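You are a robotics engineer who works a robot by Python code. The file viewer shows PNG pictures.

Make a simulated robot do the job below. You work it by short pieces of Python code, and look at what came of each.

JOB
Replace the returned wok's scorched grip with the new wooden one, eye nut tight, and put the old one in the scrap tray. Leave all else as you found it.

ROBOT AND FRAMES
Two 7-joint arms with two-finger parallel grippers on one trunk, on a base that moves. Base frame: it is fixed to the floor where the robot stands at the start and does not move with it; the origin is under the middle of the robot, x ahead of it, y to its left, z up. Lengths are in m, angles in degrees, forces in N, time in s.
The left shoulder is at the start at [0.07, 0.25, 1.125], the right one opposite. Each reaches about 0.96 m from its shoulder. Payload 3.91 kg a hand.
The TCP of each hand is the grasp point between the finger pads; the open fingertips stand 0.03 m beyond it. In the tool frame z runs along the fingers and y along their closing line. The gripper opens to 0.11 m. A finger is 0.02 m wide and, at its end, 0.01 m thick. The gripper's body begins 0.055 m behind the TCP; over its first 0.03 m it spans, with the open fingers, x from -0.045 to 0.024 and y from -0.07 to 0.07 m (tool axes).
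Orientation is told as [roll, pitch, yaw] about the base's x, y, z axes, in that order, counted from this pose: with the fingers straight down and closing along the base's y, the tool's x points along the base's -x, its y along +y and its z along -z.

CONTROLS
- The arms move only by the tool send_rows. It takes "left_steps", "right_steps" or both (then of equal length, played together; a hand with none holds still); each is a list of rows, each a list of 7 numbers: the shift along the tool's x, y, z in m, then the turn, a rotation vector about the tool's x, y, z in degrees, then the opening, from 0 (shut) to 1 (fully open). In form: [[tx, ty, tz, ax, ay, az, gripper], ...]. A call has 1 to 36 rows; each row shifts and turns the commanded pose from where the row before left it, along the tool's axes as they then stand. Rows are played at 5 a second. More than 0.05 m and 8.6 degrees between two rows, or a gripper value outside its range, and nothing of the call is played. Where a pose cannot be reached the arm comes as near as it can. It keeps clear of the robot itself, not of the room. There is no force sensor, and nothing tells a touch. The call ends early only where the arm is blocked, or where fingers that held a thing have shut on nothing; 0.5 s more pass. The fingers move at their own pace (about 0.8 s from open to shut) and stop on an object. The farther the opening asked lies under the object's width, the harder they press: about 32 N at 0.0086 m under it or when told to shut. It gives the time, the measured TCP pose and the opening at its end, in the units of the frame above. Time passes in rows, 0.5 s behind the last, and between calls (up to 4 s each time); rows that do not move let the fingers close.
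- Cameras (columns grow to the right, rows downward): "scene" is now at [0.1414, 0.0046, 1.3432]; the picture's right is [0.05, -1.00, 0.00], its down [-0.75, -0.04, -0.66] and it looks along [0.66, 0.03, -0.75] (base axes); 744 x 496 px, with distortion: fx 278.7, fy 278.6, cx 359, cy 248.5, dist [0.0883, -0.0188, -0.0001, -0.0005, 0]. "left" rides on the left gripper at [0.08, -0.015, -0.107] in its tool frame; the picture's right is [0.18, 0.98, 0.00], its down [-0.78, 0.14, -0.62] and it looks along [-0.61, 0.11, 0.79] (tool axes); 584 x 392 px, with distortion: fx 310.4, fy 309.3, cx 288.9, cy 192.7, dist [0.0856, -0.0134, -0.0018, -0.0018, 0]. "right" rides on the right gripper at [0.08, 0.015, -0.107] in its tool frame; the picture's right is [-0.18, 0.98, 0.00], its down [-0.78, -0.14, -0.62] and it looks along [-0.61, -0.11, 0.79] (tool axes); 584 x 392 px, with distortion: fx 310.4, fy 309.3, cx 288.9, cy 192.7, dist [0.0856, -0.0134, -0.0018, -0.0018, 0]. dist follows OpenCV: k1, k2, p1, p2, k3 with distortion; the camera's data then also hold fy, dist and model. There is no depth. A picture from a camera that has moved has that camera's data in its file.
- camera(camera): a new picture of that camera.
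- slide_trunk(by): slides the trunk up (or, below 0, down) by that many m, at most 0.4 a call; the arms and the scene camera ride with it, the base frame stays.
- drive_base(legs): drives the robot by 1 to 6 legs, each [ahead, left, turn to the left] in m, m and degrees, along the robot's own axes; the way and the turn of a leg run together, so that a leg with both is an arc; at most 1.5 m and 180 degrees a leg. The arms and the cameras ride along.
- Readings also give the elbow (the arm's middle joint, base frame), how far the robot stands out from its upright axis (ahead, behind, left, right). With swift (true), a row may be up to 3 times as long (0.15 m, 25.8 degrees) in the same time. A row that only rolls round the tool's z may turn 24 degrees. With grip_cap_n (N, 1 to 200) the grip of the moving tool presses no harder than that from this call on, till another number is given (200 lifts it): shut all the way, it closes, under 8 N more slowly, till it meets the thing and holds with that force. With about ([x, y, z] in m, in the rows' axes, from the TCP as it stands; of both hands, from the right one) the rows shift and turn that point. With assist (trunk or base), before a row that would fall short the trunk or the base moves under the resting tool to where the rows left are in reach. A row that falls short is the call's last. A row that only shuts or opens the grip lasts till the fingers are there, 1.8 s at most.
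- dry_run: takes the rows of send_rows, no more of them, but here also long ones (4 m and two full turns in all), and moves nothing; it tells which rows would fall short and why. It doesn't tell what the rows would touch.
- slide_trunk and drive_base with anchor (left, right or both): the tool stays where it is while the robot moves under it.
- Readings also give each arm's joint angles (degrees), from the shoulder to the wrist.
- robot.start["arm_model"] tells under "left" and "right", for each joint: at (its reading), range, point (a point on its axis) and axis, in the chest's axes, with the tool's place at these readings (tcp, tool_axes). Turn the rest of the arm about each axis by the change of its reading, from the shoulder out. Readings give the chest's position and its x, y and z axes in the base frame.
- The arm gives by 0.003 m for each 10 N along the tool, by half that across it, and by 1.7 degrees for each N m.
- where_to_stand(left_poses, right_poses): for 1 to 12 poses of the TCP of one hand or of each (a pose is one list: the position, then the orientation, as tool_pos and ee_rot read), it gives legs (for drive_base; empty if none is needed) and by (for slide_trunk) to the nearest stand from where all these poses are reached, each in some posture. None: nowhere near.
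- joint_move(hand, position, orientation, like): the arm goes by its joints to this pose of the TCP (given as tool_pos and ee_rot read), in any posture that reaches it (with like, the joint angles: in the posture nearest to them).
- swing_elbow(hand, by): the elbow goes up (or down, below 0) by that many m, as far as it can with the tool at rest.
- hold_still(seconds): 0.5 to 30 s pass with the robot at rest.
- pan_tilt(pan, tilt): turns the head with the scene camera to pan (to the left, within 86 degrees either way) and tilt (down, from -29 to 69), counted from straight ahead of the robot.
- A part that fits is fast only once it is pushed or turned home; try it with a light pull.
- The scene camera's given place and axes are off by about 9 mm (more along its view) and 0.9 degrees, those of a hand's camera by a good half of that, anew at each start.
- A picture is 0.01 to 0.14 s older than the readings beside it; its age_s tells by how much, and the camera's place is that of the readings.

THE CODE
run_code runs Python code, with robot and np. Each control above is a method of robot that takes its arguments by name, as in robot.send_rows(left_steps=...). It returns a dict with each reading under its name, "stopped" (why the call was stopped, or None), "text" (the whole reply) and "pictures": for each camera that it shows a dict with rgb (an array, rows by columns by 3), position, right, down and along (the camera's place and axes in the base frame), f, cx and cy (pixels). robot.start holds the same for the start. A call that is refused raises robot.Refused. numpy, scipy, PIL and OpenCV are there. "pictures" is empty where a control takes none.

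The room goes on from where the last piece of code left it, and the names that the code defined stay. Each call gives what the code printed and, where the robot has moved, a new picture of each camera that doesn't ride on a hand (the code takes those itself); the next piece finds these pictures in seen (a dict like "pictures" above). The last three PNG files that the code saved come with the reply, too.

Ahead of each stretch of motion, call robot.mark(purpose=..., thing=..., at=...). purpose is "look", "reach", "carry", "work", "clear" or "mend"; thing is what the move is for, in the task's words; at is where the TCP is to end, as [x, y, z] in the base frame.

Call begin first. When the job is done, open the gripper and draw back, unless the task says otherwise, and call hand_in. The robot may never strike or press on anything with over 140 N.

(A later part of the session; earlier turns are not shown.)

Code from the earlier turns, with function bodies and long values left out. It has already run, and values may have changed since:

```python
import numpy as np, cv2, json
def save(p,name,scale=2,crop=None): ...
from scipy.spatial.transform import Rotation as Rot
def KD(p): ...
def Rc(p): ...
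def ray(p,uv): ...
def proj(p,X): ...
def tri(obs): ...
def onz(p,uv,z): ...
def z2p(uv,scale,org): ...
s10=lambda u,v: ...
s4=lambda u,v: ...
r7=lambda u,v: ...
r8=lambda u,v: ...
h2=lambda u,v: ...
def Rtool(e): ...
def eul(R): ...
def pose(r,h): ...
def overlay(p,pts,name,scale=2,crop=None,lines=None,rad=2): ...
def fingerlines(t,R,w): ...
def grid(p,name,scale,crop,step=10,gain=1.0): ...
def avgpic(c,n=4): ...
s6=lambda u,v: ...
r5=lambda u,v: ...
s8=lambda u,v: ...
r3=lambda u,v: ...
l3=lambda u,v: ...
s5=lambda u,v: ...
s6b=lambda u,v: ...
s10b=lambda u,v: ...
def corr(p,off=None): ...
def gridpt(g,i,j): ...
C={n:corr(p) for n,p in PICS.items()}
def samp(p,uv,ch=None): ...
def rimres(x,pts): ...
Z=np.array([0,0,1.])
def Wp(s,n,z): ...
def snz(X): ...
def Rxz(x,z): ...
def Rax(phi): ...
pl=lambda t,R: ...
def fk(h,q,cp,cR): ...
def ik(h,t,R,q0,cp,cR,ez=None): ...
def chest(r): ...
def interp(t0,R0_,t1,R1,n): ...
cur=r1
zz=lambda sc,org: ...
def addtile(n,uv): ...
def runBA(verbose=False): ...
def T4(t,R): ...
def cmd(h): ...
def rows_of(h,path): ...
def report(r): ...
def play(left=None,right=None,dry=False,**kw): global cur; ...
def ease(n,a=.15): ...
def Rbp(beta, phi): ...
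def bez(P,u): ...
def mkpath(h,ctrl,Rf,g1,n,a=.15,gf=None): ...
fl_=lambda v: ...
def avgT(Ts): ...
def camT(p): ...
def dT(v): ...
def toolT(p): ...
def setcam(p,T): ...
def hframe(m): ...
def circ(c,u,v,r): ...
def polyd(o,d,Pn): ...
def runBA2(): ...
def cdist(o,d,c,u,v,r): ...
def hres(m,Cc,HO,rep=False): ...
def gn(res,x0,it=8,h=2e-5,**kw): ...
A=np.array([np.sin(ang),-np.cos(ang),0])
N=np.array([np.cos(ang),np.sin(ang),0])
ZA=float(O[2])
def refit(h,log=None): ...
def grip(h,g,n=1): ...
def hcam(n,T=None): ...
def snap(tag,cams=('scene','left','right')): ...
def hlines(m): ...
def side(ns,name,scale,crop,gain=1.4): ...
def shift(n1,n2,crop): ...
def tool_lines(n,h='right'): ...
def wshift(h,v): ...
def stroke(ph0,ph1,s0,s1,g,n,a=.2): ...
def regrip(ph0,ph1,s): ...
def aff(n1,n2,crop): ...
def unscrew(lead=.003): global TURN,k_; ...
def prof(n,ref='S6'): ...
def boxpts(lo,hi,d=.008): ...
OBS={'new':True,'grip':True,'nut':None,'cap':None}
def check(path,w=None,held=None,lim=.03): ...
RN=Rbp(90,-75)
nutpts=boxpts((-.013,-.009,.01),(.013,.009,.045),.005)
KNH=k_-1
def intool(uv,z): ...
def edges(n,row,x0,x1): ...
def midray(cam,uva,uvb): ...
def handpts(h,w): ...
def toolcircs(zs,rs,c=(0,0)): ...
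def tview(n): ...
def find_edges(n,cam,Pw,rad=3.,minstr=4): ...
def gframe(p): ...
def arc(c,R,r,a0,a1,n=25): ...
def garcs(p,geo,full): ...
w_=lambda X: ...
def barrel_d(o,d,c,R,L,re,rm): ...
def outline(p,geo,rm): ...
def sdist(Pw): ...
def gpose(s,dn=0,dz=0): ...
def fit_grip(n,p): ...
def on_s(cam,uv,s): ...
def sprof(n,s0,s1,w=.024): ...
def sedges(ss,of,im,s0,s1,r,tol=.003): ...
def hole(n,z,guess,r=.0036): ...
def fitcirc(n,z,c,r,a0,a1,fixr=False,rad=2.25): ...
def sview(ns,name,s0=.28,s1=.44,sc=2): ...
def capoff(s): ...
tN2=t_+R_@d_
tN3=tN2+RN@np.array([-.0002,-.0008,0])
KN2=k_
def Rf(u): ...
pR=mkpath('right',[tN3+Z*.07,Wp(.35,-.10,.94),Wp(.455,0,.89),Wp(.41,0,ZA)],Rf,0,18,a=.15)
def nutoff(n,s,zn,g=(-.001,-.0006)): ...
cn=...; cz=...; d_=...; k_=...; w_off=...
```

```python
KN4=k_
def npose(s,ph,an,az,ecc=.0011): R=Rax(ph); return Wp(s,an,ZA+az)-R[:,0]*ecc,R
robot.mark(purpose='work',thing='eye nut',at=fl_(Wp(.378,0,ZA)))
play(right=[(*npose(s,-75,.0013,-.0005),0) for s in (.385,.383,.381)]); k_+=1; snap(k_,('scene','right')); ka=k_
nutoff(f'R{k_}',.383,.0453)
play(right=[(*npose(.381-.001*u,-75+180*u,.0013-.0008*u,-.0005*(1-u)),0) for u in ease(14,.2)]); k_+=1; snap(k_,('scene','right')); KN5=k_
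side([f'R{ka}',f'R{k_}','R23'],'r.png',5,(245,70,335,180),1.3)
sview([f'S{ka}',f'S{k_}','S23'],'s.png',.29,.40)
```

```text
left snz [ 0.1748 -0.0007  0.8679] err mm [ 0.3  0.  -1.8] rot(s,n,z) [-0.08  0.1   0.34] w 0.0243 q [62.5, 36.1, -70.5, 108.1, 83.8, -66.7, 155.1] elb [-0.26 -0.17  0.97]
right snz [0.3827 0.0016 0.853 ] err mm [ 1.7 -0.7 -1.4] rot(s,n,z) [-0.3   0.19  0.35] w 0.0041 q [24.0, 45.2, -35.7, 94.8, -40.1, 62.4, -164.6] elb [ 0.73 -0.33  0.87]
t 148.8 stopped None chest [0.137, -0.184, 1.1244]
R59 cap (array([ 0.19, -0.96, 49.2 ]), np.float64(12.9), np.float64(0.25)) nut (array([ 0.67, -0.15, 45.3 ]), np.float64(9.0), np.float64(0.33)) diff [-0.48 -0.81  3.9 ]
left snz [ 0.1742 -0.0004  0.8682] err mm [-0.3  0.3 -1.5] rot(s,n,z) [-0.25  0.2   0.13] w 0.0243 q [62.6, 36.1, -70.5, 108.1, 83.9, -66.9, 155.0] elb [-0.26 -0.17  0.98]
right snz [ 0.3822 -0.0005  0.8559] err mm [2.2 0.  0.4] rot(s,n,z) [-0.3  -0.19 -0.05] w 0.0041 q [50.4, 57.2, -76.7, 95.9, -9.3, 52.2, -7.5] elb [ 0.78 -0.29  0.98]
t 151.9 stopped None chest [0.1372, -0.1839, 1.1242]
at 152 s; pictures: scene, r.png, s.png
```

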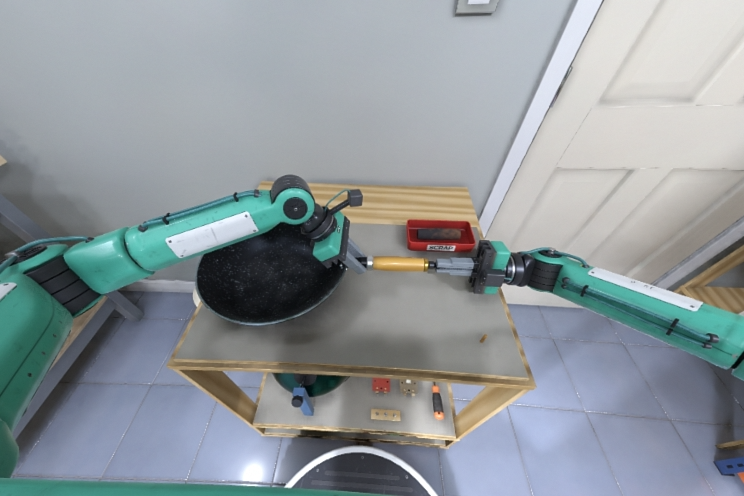

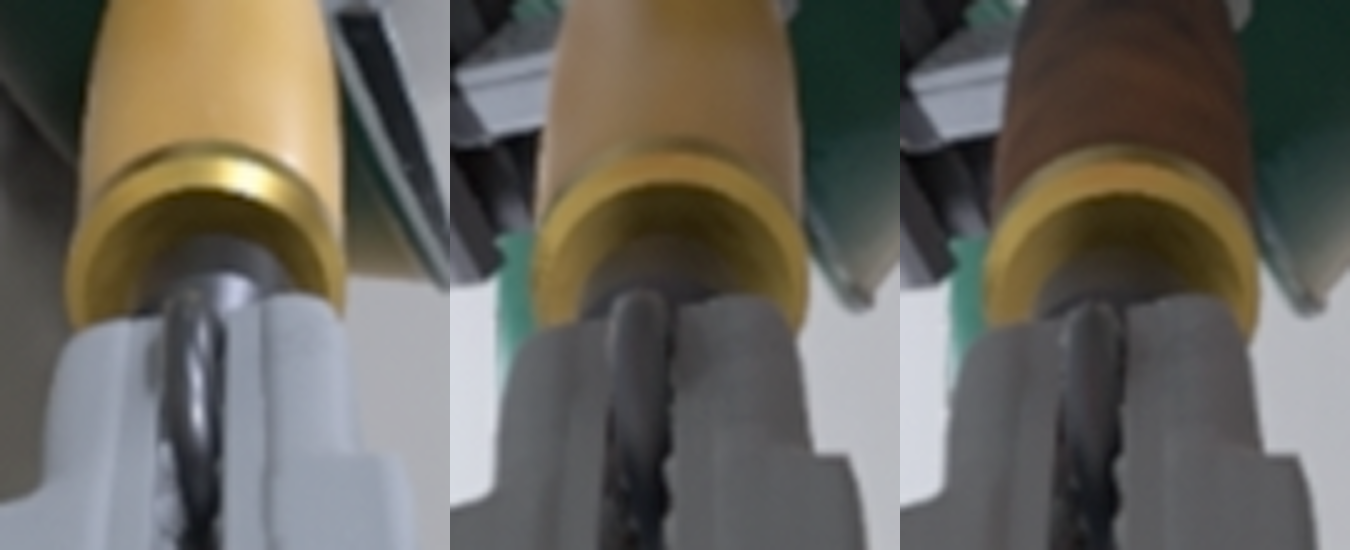

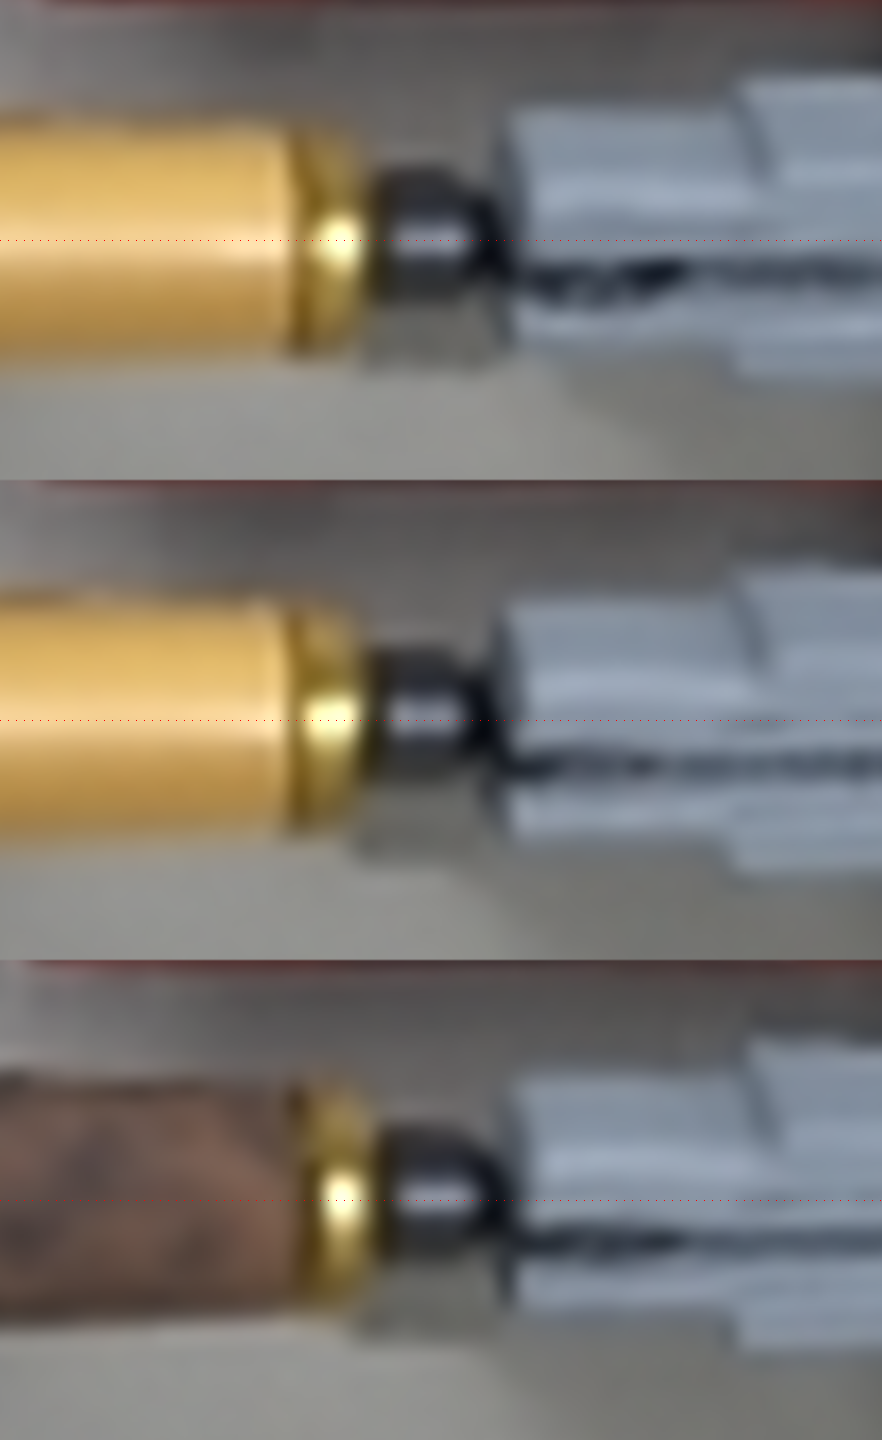

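```python
play(right=[(*npose(s,105,.0005,0),0) for s in (.3825,.385)]); k_+=1; snap(k_,('scene','right'))
print(shift(f'R{KN5}',f'R{k_}',(258,92,318,114)))
side([f'R{KN5}',f'R{k_}'],'r.png',6,(245,70,335,180),1.3)
sview([f'S{KN5}',f'S{k_}'],'s.png',.29,.40)
```

```text
left snz [ 0.1745 -0.0005  0.8682] err mm [ 0.   0.2 -1.5] rot(s,n,z) [-0.25  0.2   0.13] w 0.0243 q [62.7, 35.9, -70.6, 108.1, 83.9, -66.9, 155.1] elb [-0.26 -0.16  0.98]
right snz [ 0.3825 -0.0007  0.856 ] err mm [-2.5 -0.1  0.5] rot(s,n,z) [-0.2  -0.19 -0.05] w 0.0041 q [50.3, 57.3, -76.5, 96.0, -9.4, 52.3, -7.6] elb [ 0.78 -0.29  0.98]
t 152.5 stopped None chest [0.1372, -0.183, 1.1242]
(array([-0.0278, -0.0398]), 0.9993213528914177)
at 153 s; pictures: scene, r.png, s.png
```

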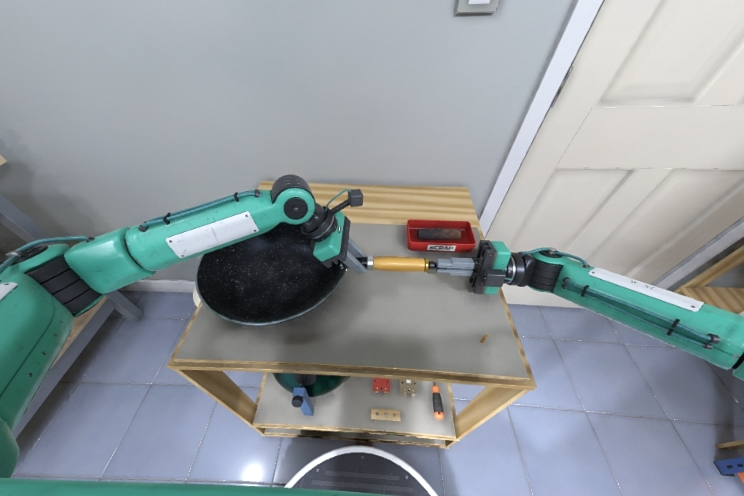

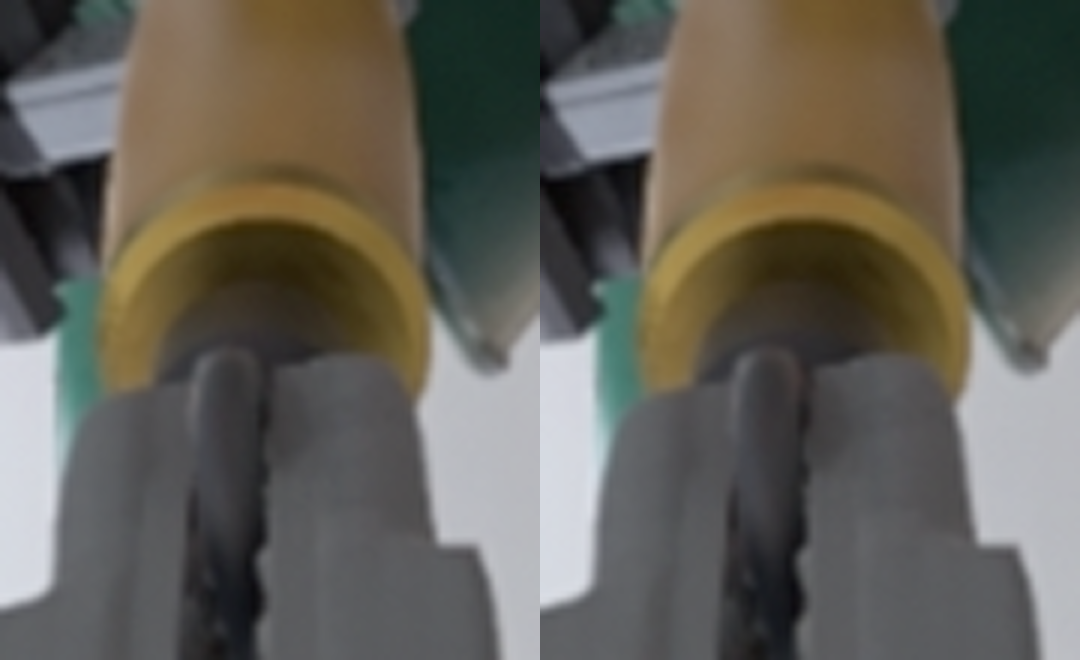

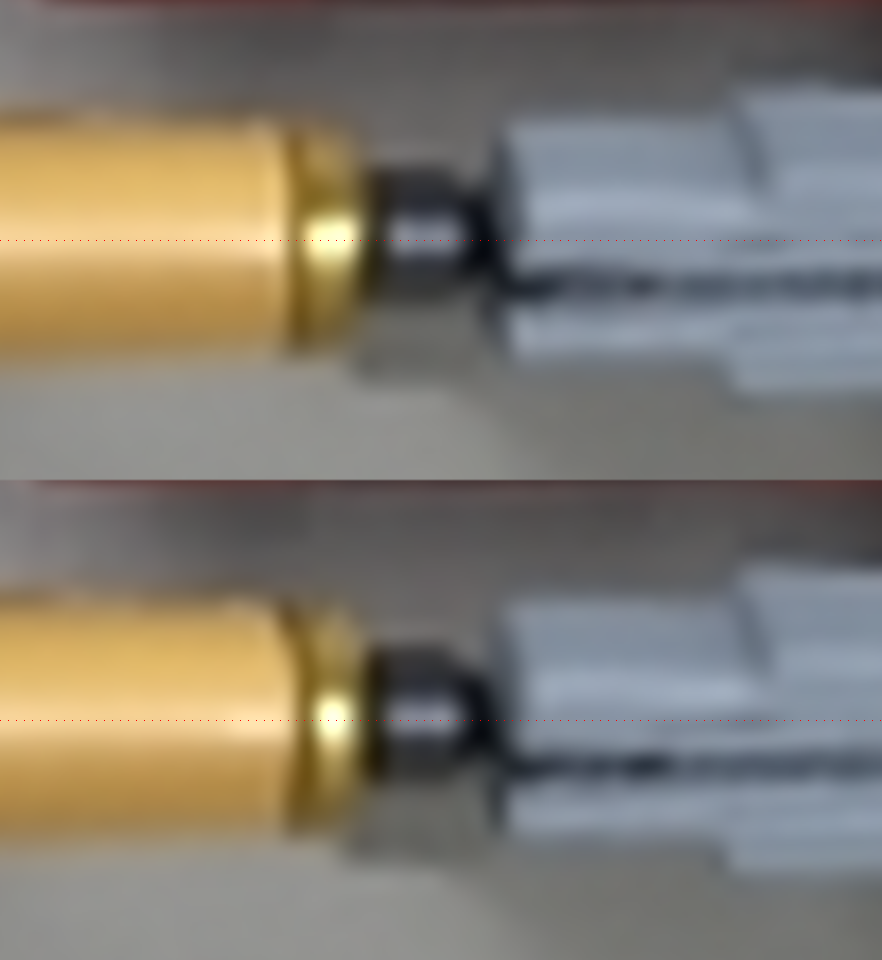

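```python
wshift('right',-N*.0006)
SN=.3815; TIN=180
def rollerr(): return float(Rot.from_matrix(pose(cur,'right')[1]@cmd('right')[1].T).as_rotvec(degrees=True)@A)
_report=report
def report(r):
    t,R=pose(r,'right'); tc,_=cmd('right'); tl,Rl=pose(r,'left')
    print('R',snz(t),'err',((snz(t)-snz(tc))*1000).round(1),'rollerr',round(rollerr(),2),'w',r['right_width'],'q7',r['right_joint angles'][6],'| L',snz(tl),r['left_width'],'t',r['time_s'],r['stopped'])
def screw(first=False):
    global k_,SN,TIN
    pre=[(cmd('right')[0]-A*.003,Rax(105),0)] if first else []
    p=regrip(105,-75,SN)
    if first: p[0]=(pre[0][0],pre[0][1],.34)
    play(right=pre+p); k_+=1; snap(k_,('scene','right'))
    if not .003<cur['right_width']<.0052: return False
    play(right=stroke(-75,105,SN,SN-.0008,0,12)); k_+=1; snap(k_); SN-=.0005; TIN+=180
    print(TIN,'wok',aff(f'S{k_-1}',f'S{k_}',(195,250,300,328)))
    return cur['right_width']<.0048 and abs(rollerr())<.8 and not cur['stopped']
for i in range(3):
    if not screw(i==0): break
side([f'R{k_-1}',f'R{k_}'],'r.png',5,(245,70,335,180),1.3)
sview([f'S{k_}','S6'],'s.png',.29,.40)
```

```text
R [ 0.3821 -0.0008  0.8545] err [ 0.6 -0.8 -0.7] rollerr -0.2 w 0.0042 q7 -163.9 | L [ 0.1747 -0.0005  0.8679] 0.0243 t 156.4 None
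R [0.381  0.0004 0.8565] err [0.3 0.4 1.3] rollerr -0.3 w 0.0043 q7 -7.5 | L [ 0.1745 -0.0004  0.8682] 0.0243 t 159.2 None
360 wok [-0.2705 -0.3549]
R [ 0.3803 -0.0011  0.8547] err [-0.7 -1.1 -0.5] rollerr -0.2 w 0.004 q7 -164.0 | L [ 0.1745 -0.0004  0.868 ] 0.0243 t 162.5 None
R [ 0.3787 -0.0003  0.8552] err [-1.5 -0.3 -0. ] rollerr -0.1 w 0.0042 q7 -7.5 | L [ 0.1745 -0.0004  0.8681] 0.0243 t 165.2 None
540 wok [0.2493 0.2268]
R [ 0.3793 -0.0001  0.855 ] err [-1.2 -0.1 -0.2] rollerr -0.1 w 0.0042 q7 -164.0 | L [ 0.1745 -0.0004  0.868 ] 0.0243 t 169.0 None
R [ 0.3801 -0.001   0.854 ] err [ 0.4 -1.  -1.2] rollerr -0.7 w 0.0042 q7 -6.9 | L [ 0.1745 -0.0003  0.868 ] 0.0243 t 171.8 None
720 wok [-0.1835 -0.1896]
at 172 s; pictures: scene, r.png, s.png
```

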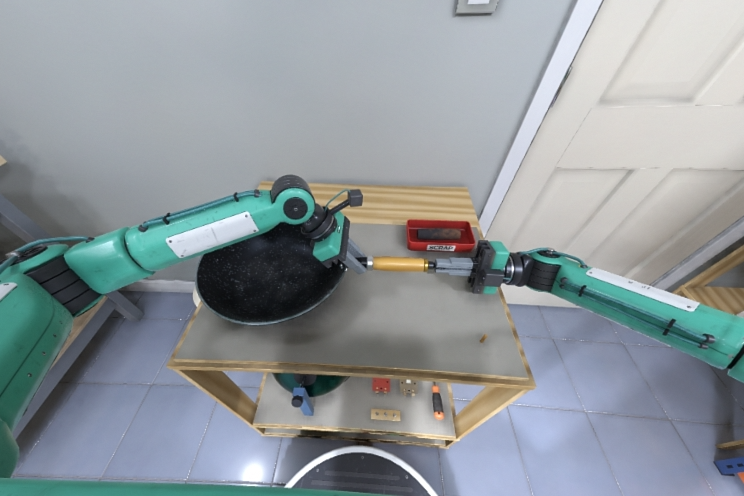

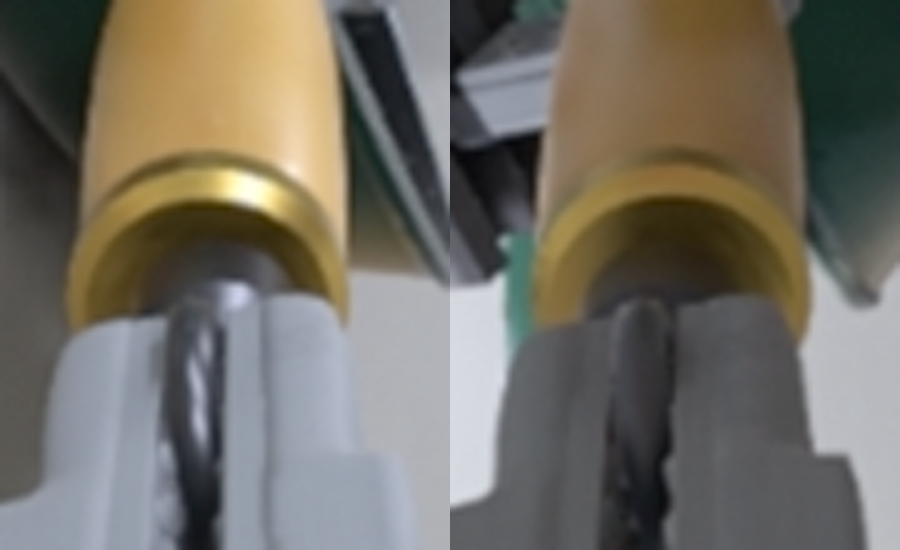

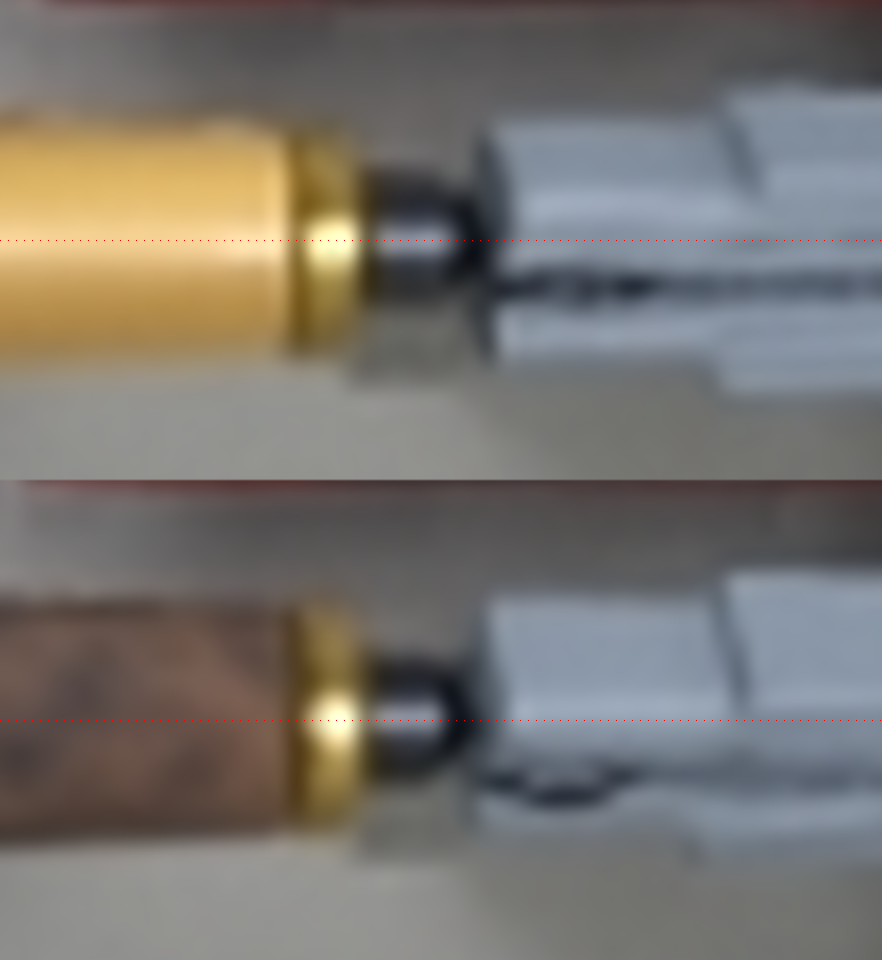

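```python
for i in range(3):
    ok=screw()
    if cur['right_width']>.0048 or rollerr()>.4 or cur['stopped']: break
side([f'R{k_-1}',f'R{k_}'],'r.png',5,(245,70,335,180),1.3)
sview([f'S{k_}','S6'],'s.png',.29,.40)
```

```text
R [ 0.3799 -0.0009  0.8541] err [-0.1 -0.9 -1.1] rollerr 0.0 w 0.0042 q7 -164.1 | L [ 0.1743 -0.0003  0.8681] 0.0243 t 175.4 None
R [0.3796 0.0006 0.8551] err [ 0.4  0.6 -0.1] rollerr -0.4 w 0.0042 q7 -7.5 | L [ 0.1743 -0.0003  0.8681] 0.0243 t 178.2 None
900 wok [-0.2218 -0.3681]
R [ 0.3779 -0.0019  0.8542] err [-1.6 -1.9 -1. ] rollerr 0.0 w 0.0042 q7 -164.2 | L [ 0.1743 -0.0005  0.8677] 0.0243 t 181.8 None
R [0.3778 0.0003 0.8546] err [-0.9  0.3 -0.6] rollerr -0.3 w 0.0042 q7 -7.2 | L [ 0.1742 -0.0004  0.8681] 0.0243 t 184.6 None
1080 wok [-0.2331 -0.3711]
R [ 0.3782 -0.0005  0.8557] err [-0.8 -0.5  0.5] rollerr -0.1 w 0.0042 q7 -164.1 | L [ 0.1742 -0.0004  0.8679] 0.0243 t 188.2 None
R [ 0.3766 -0.0008  0.8551] err [-1.6 -0.8 -0.1] rollerr -0.2 w 0.0042 q7 -8.0 | L [ 0.1746 -0.0006  0.8678] 0.0243 t 191.0 None
1260 wok [0.2241 0.0541]
at 191 s; pictures: scene, r.png, s.png
```

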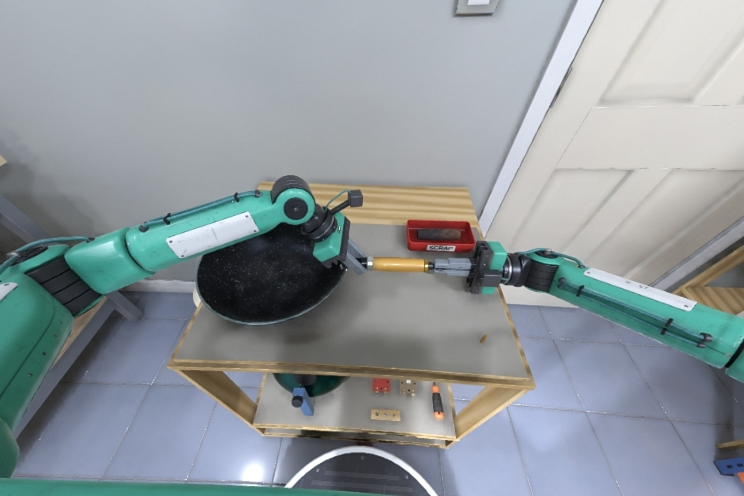

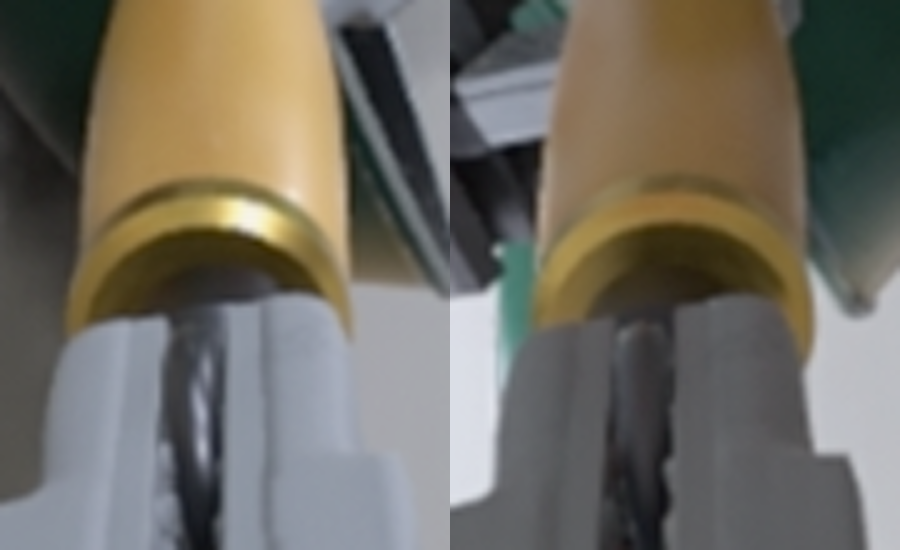

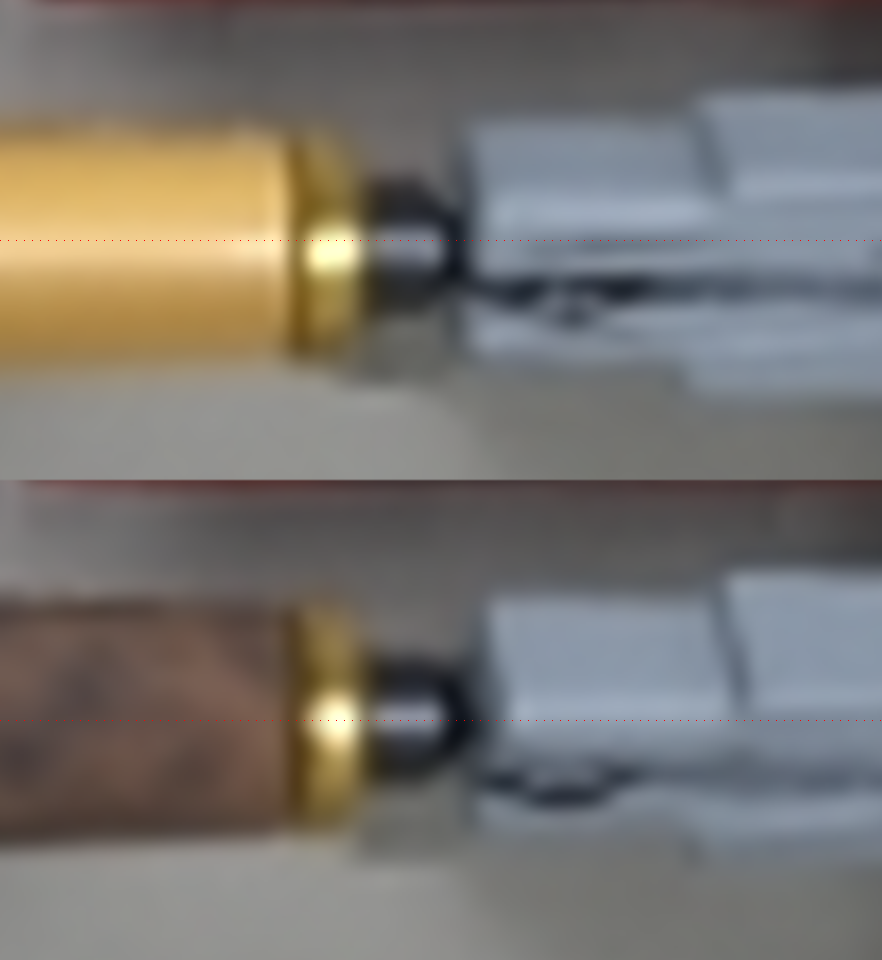

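```python
SN=.3788
play(right=regrip(105,-75,SN)); k_+=1; snap(k_); KT0=k_; PH=-75; W0=cur['right_width']
def tstep(d,n):
    global k_,PH,TIN,SN
    play(right=stroke(PH,PH+d,SN,SN-d/360*.001,0,n,a=.3 if n>2 else 0)); PH+=d; TIN+=d; SN-=d/360*.001; k_+=1; snap(k_)
    w=aff(f'S{KT0}',f'S{k_}',(195,250,300,328))-aff(f'S{KT0}',f'S{k_}',(160,345,300,385)); print('  ',TIN,'phi',PH,'wok',w)
    return cur['right_width']>W0+.0004 or rollerr()>.5 or np.abs(w).max()>1.0 or cur['stopped']
for d,n in [(60,5),(45,4),(30,3),(25,3),(20,2)]:
    if tstep(d,n): break
side([f'R{KT0}',f'R{k_}'],'r.png',6,(245,70,335,200),1.3)
sview([f'S{k_}','S6'],'s.png',.19,.37)
```

```text
R [0.3778 0.0004 0.8543] err [-1.   0.4 -0.9] rollerr 0.1 w 0.0042 q7 -164.1 | L [ 0.1743 -0.0003  0.8681] 0.0243 t 194.8 None
R [0.3776 0.0006 0.8547] err [-1.   0.6 -0.5] rollerr -0.6 w 0.0042 q7 -111.0 | L [ 0.1742 -0.0002  0.8683] 0.0243 t 196.2 None
   1320 phi -15 wok [-0.0811  0.1127]
R [0.3776 0.0001 0.8543] err [-0.9  0.1 -0.9] rollerr -0.3 w 0.0042 q7 -72.2 | L [ 0.1743 -0.0005  0.8681] 0.0243 t 197.3 None
   1365 phi 30 wok [-0.0568 -0.0307]
R [0.3775 0.0006 0.854 ] err [-0.9  0.6 -1.2] rollerr -0.3 w 0.0042 q7 -46.5 | L [ 0.1744 -0.0002  0.868 ] 0.0243 t 198.2 None
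   1395 phi 60 wok [-0.0441  0.0913]
R [ 0.379  -0.0012  0.8532] err [ 0.7 -1.2 -2. ] rollerr -0.3 w 0.0042 q7 -24.6 | L [ 0.1745 -0.0004  0.8679] 0.0243 t 199.1 None
   1420 phi 85 wok [ 0.1346 -0.0325]
R [0.377  0.0006 0.8558] err [-1.3  0.6  0.6] rollerr 0.1 w 0.0042 q7 -8.1 | L [ 0.1744 -0.0004  0.8681] 0.0243 t 199.8 None
   1440 phi 105 wok [0.0957 0.0072]
at 200 s; pictures: scene, r.png, s.png
```

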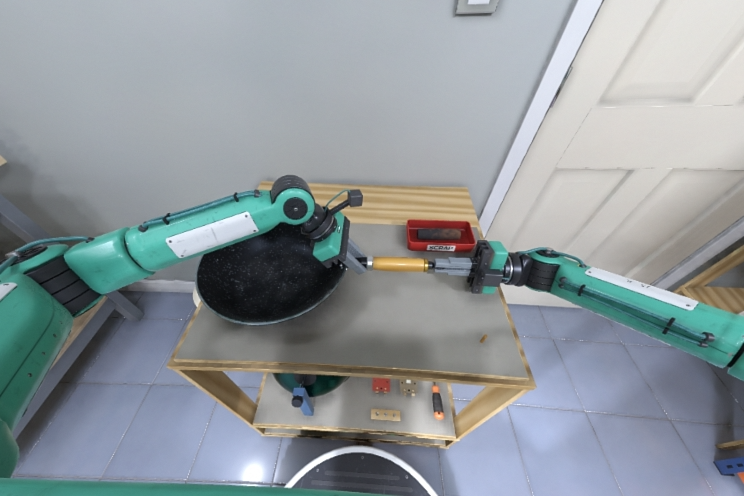

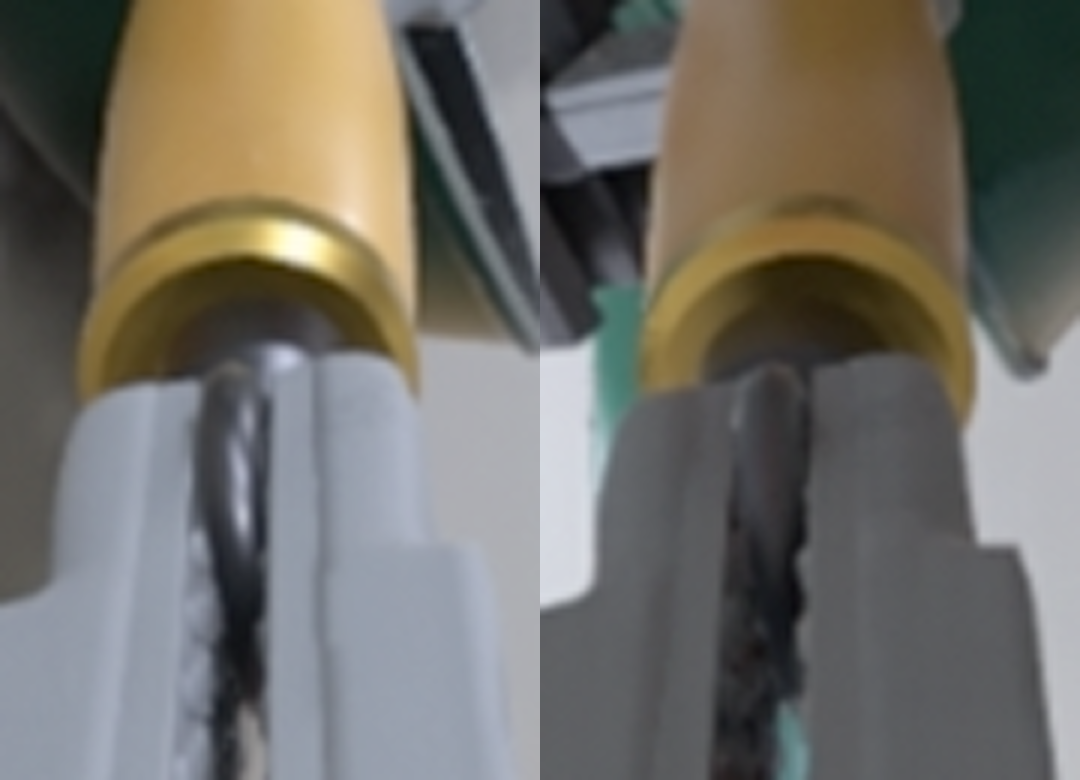

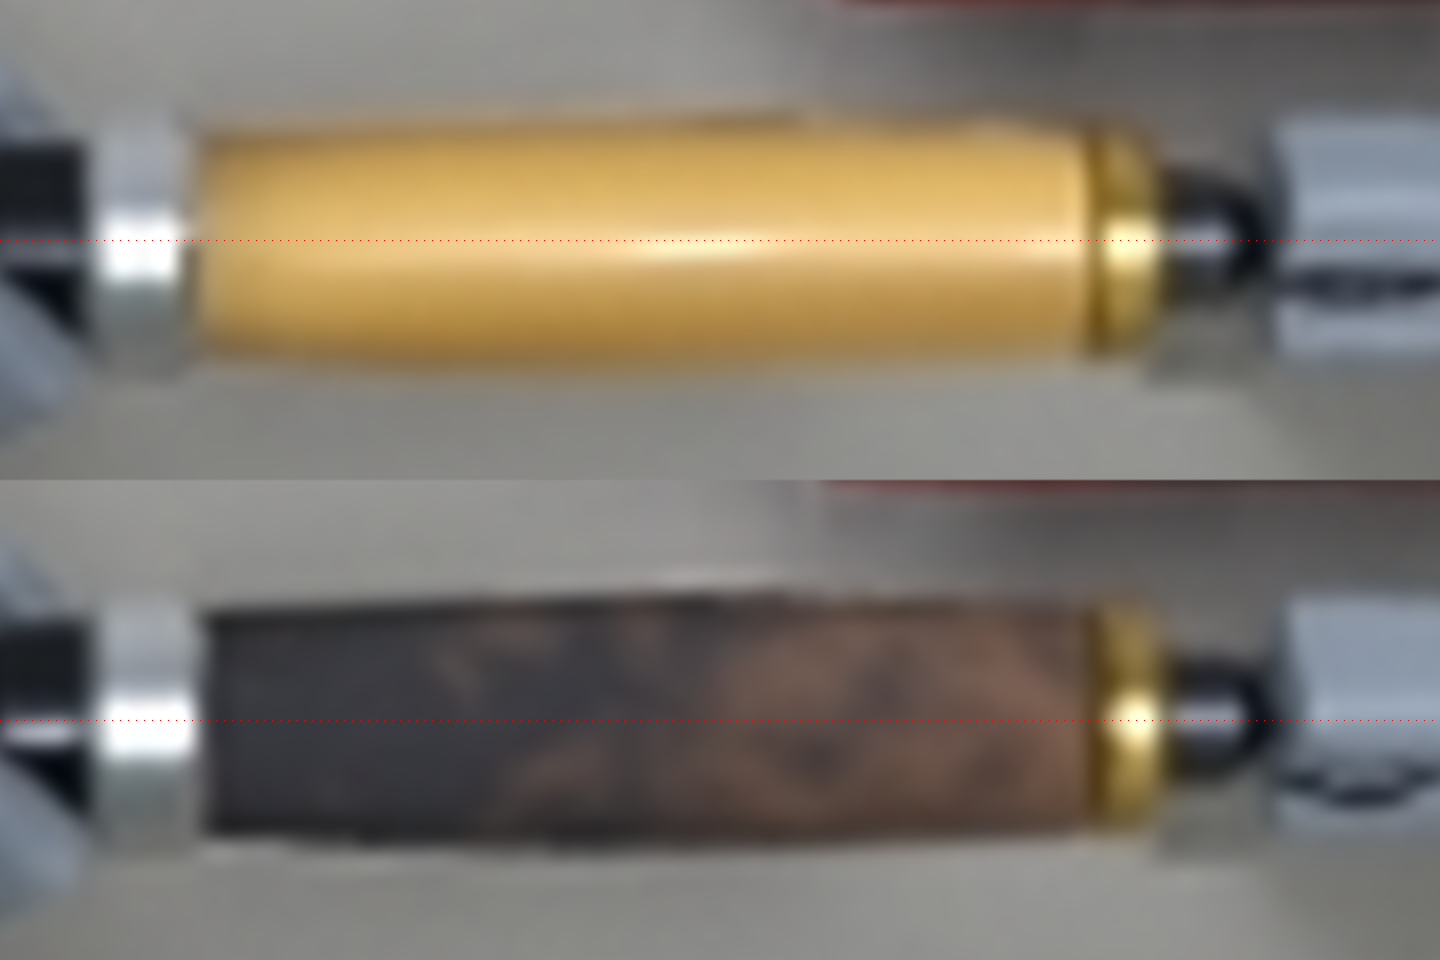

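```python
SN=.3782
play(right=regrip(105,-75,SN)); k_+=1; snap(k_); KT0=k_; PH=-75; W0=cur['right_width']
for d,n in [(15,2),(20,2),(25,3),(30,3),(30,3),(30,3),(15,2),(15,2)]:
    if tstep(d,n): break
side([f'R{KT0}',f'R{k_}'],'r.png',6,(245,70,335,200),1.3)
side([f'L{KT0}',f'L{k_}'],'l.png',3,(200,0,400,240),1.2)
```

```text
R [0.3776 0.0005 0.8548] err [-0.6  0.5 -0.4] rollerr -0.0 w 0.0042 q7 -164.1 | L [ 0.1744 -0.0004  0.8681] 0.0243 t 203.4 None
R [0.3776 0.0006 0.8547] err [-0.5  0.6 -0.5] rollerr 0.2 w 0.0042 q7 -151.1 | L [ 0.1744 -0.0003  0.8681] 0.0243 t 204.2 None
   1455 phi -60 wok [-0.0015  0.0551]
R [0.3768 0.0004 0.8552] err [-1.3  0.4 -0. ] rollerr 0.5 w 0.0041 q7 -133.5 | L [ 0.1742 -0.0005  0.8684] 0.0243 t 205.1 None
   1475 phi -40 wok [-0.1602 -0.0107]
R [0.3764 0.0004 0.8547] err [-1.6  0.4 -0.5] rollerr 1.0 w 0.0069 q7 -112.7 | L [ 0.1746 -0.0001  0.8682] 0.0243 t 206.1 None
   1500 phi -15 wok [-0.2122 -0.395 ]
at 206 s; pictures: scene, r.png, l.png
```

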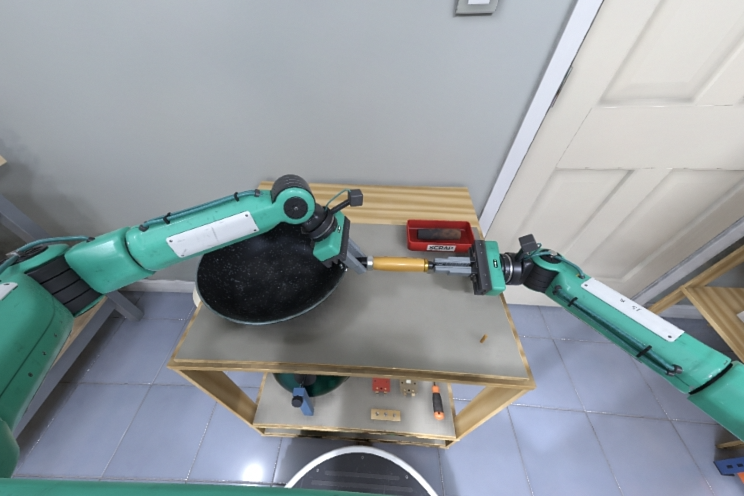

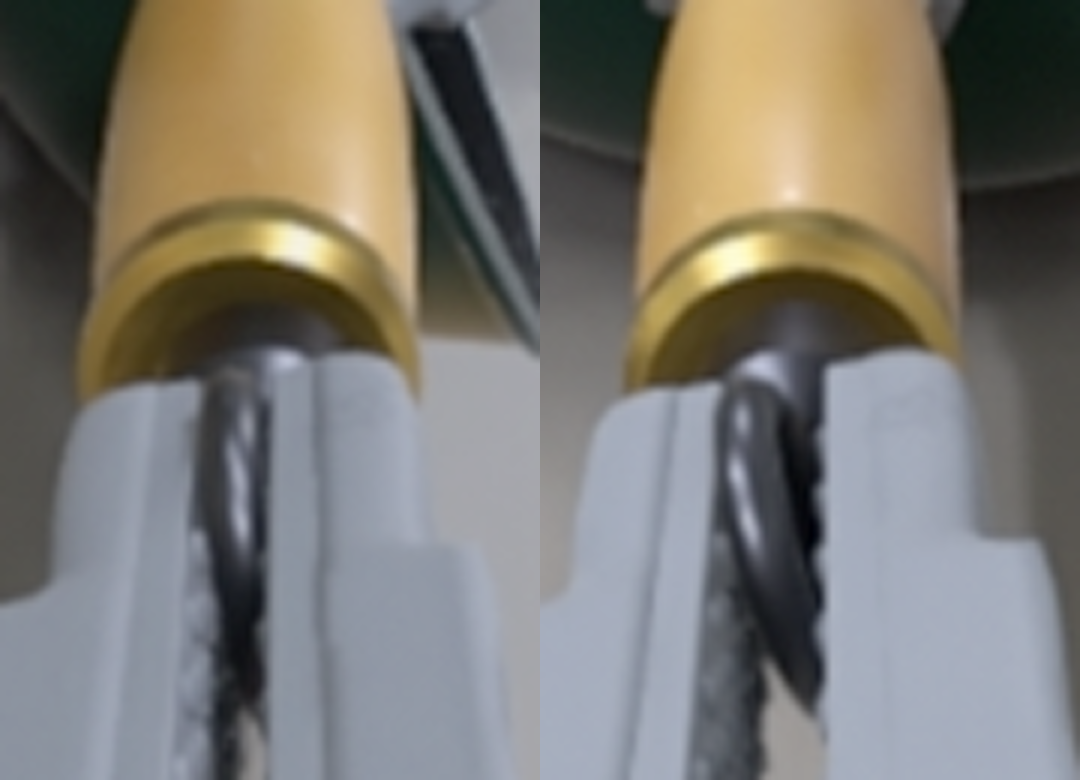

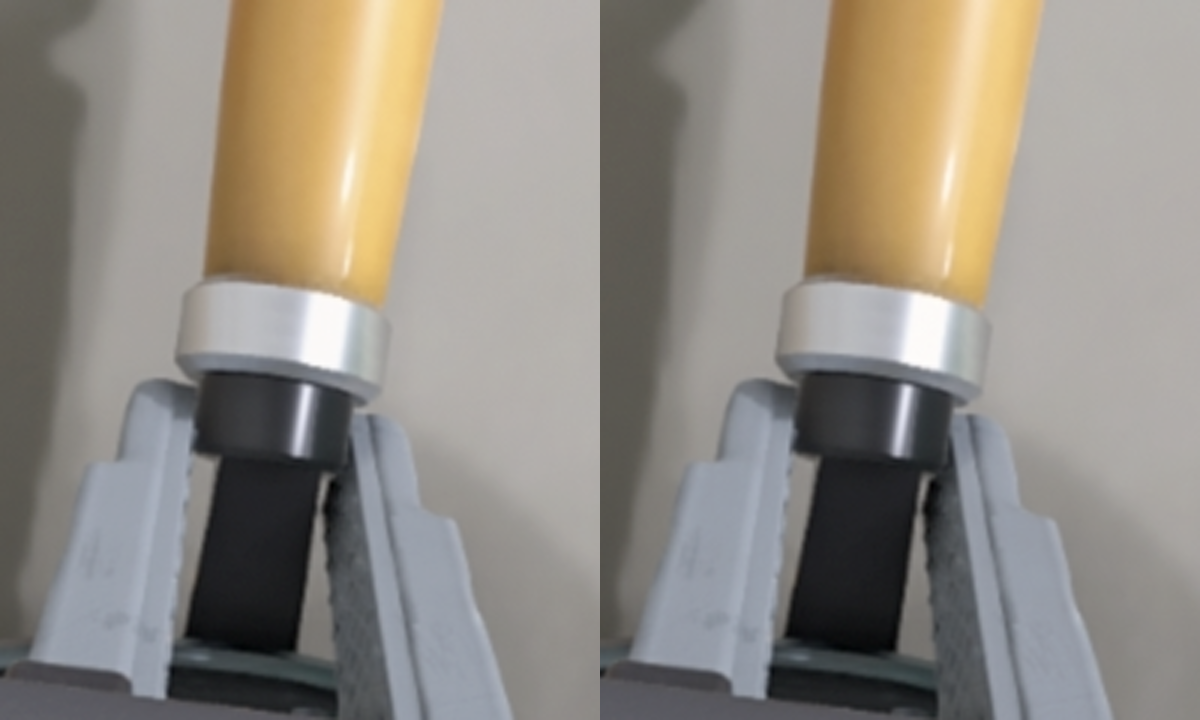

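```python
tr_,Rr_=cmd('right'); tl_,Rl_=cmd('left')
robot.mark(purpose='clear',thing='eye nut and wok',at=fl_(tr_+A*.11+Z*.09))
pRr=[(bez([tr_,tr_+A*.07,tr_+A*.11+Z*.09],u),Rr_,.4+.6*np.clip((u-.3)/.6,0,1)) for u in ease(9,.3)]
pLl=[(bez([tl_,tl_-Rl_[:,2]*.07,tl_-Rl_[:,2]*.13+Z*.04],u),Rl_,.45+.55*np.clip((u-.3)/.6,0,1)) for u in ease(9,.3)]
if play(pLl,pRr,dry=True):
    play(right=grip('right',.4))
    play([(tl_,Rl_,.45)]+pLl,[(tr_,Rr_,.4)]+pRr); k_+=1; snap(k_)
    side(['S1',f'S{k_}'],'s.png',4,(180,195,540,365),1.1)
    sview([f'S{k_}','S1'],'s2.png',.19,.38)
    save(C[f'R{k_}'],'r.png',2)
    print('wok',aff('S1',f'S{k_}',(195,250,300,328)),'tray',aff('S2',f'S{k_}',(404,240,470,254)))
```

```text
left_steps 9 0.02725510028254598 0.0
right_steps 9 0.025156894592639888 0.0
every row is in reach
R [0.3769 0.0003 0.8548] err [-1.1  0.3 -0.4] rollerr -0.0 w 0.0437 q7 -111.8 | L [ 0.1746 -0.0005  0.8681] 0.0243 t 206.6 None
R [ 0.4857 -0.0002  0.9446] err [-2.4 -0.2 -0.6] rollerr -0.3 w 0.1082 q7 -107.4 | L [0.1    0.0003 1.0161] 0.1087 t 209.3 None
wok [-0.0665 -0.1509] tray [-0.0269  0.2832]
at 209 s; pictures: scene, s.png, s2.png, r.png
```

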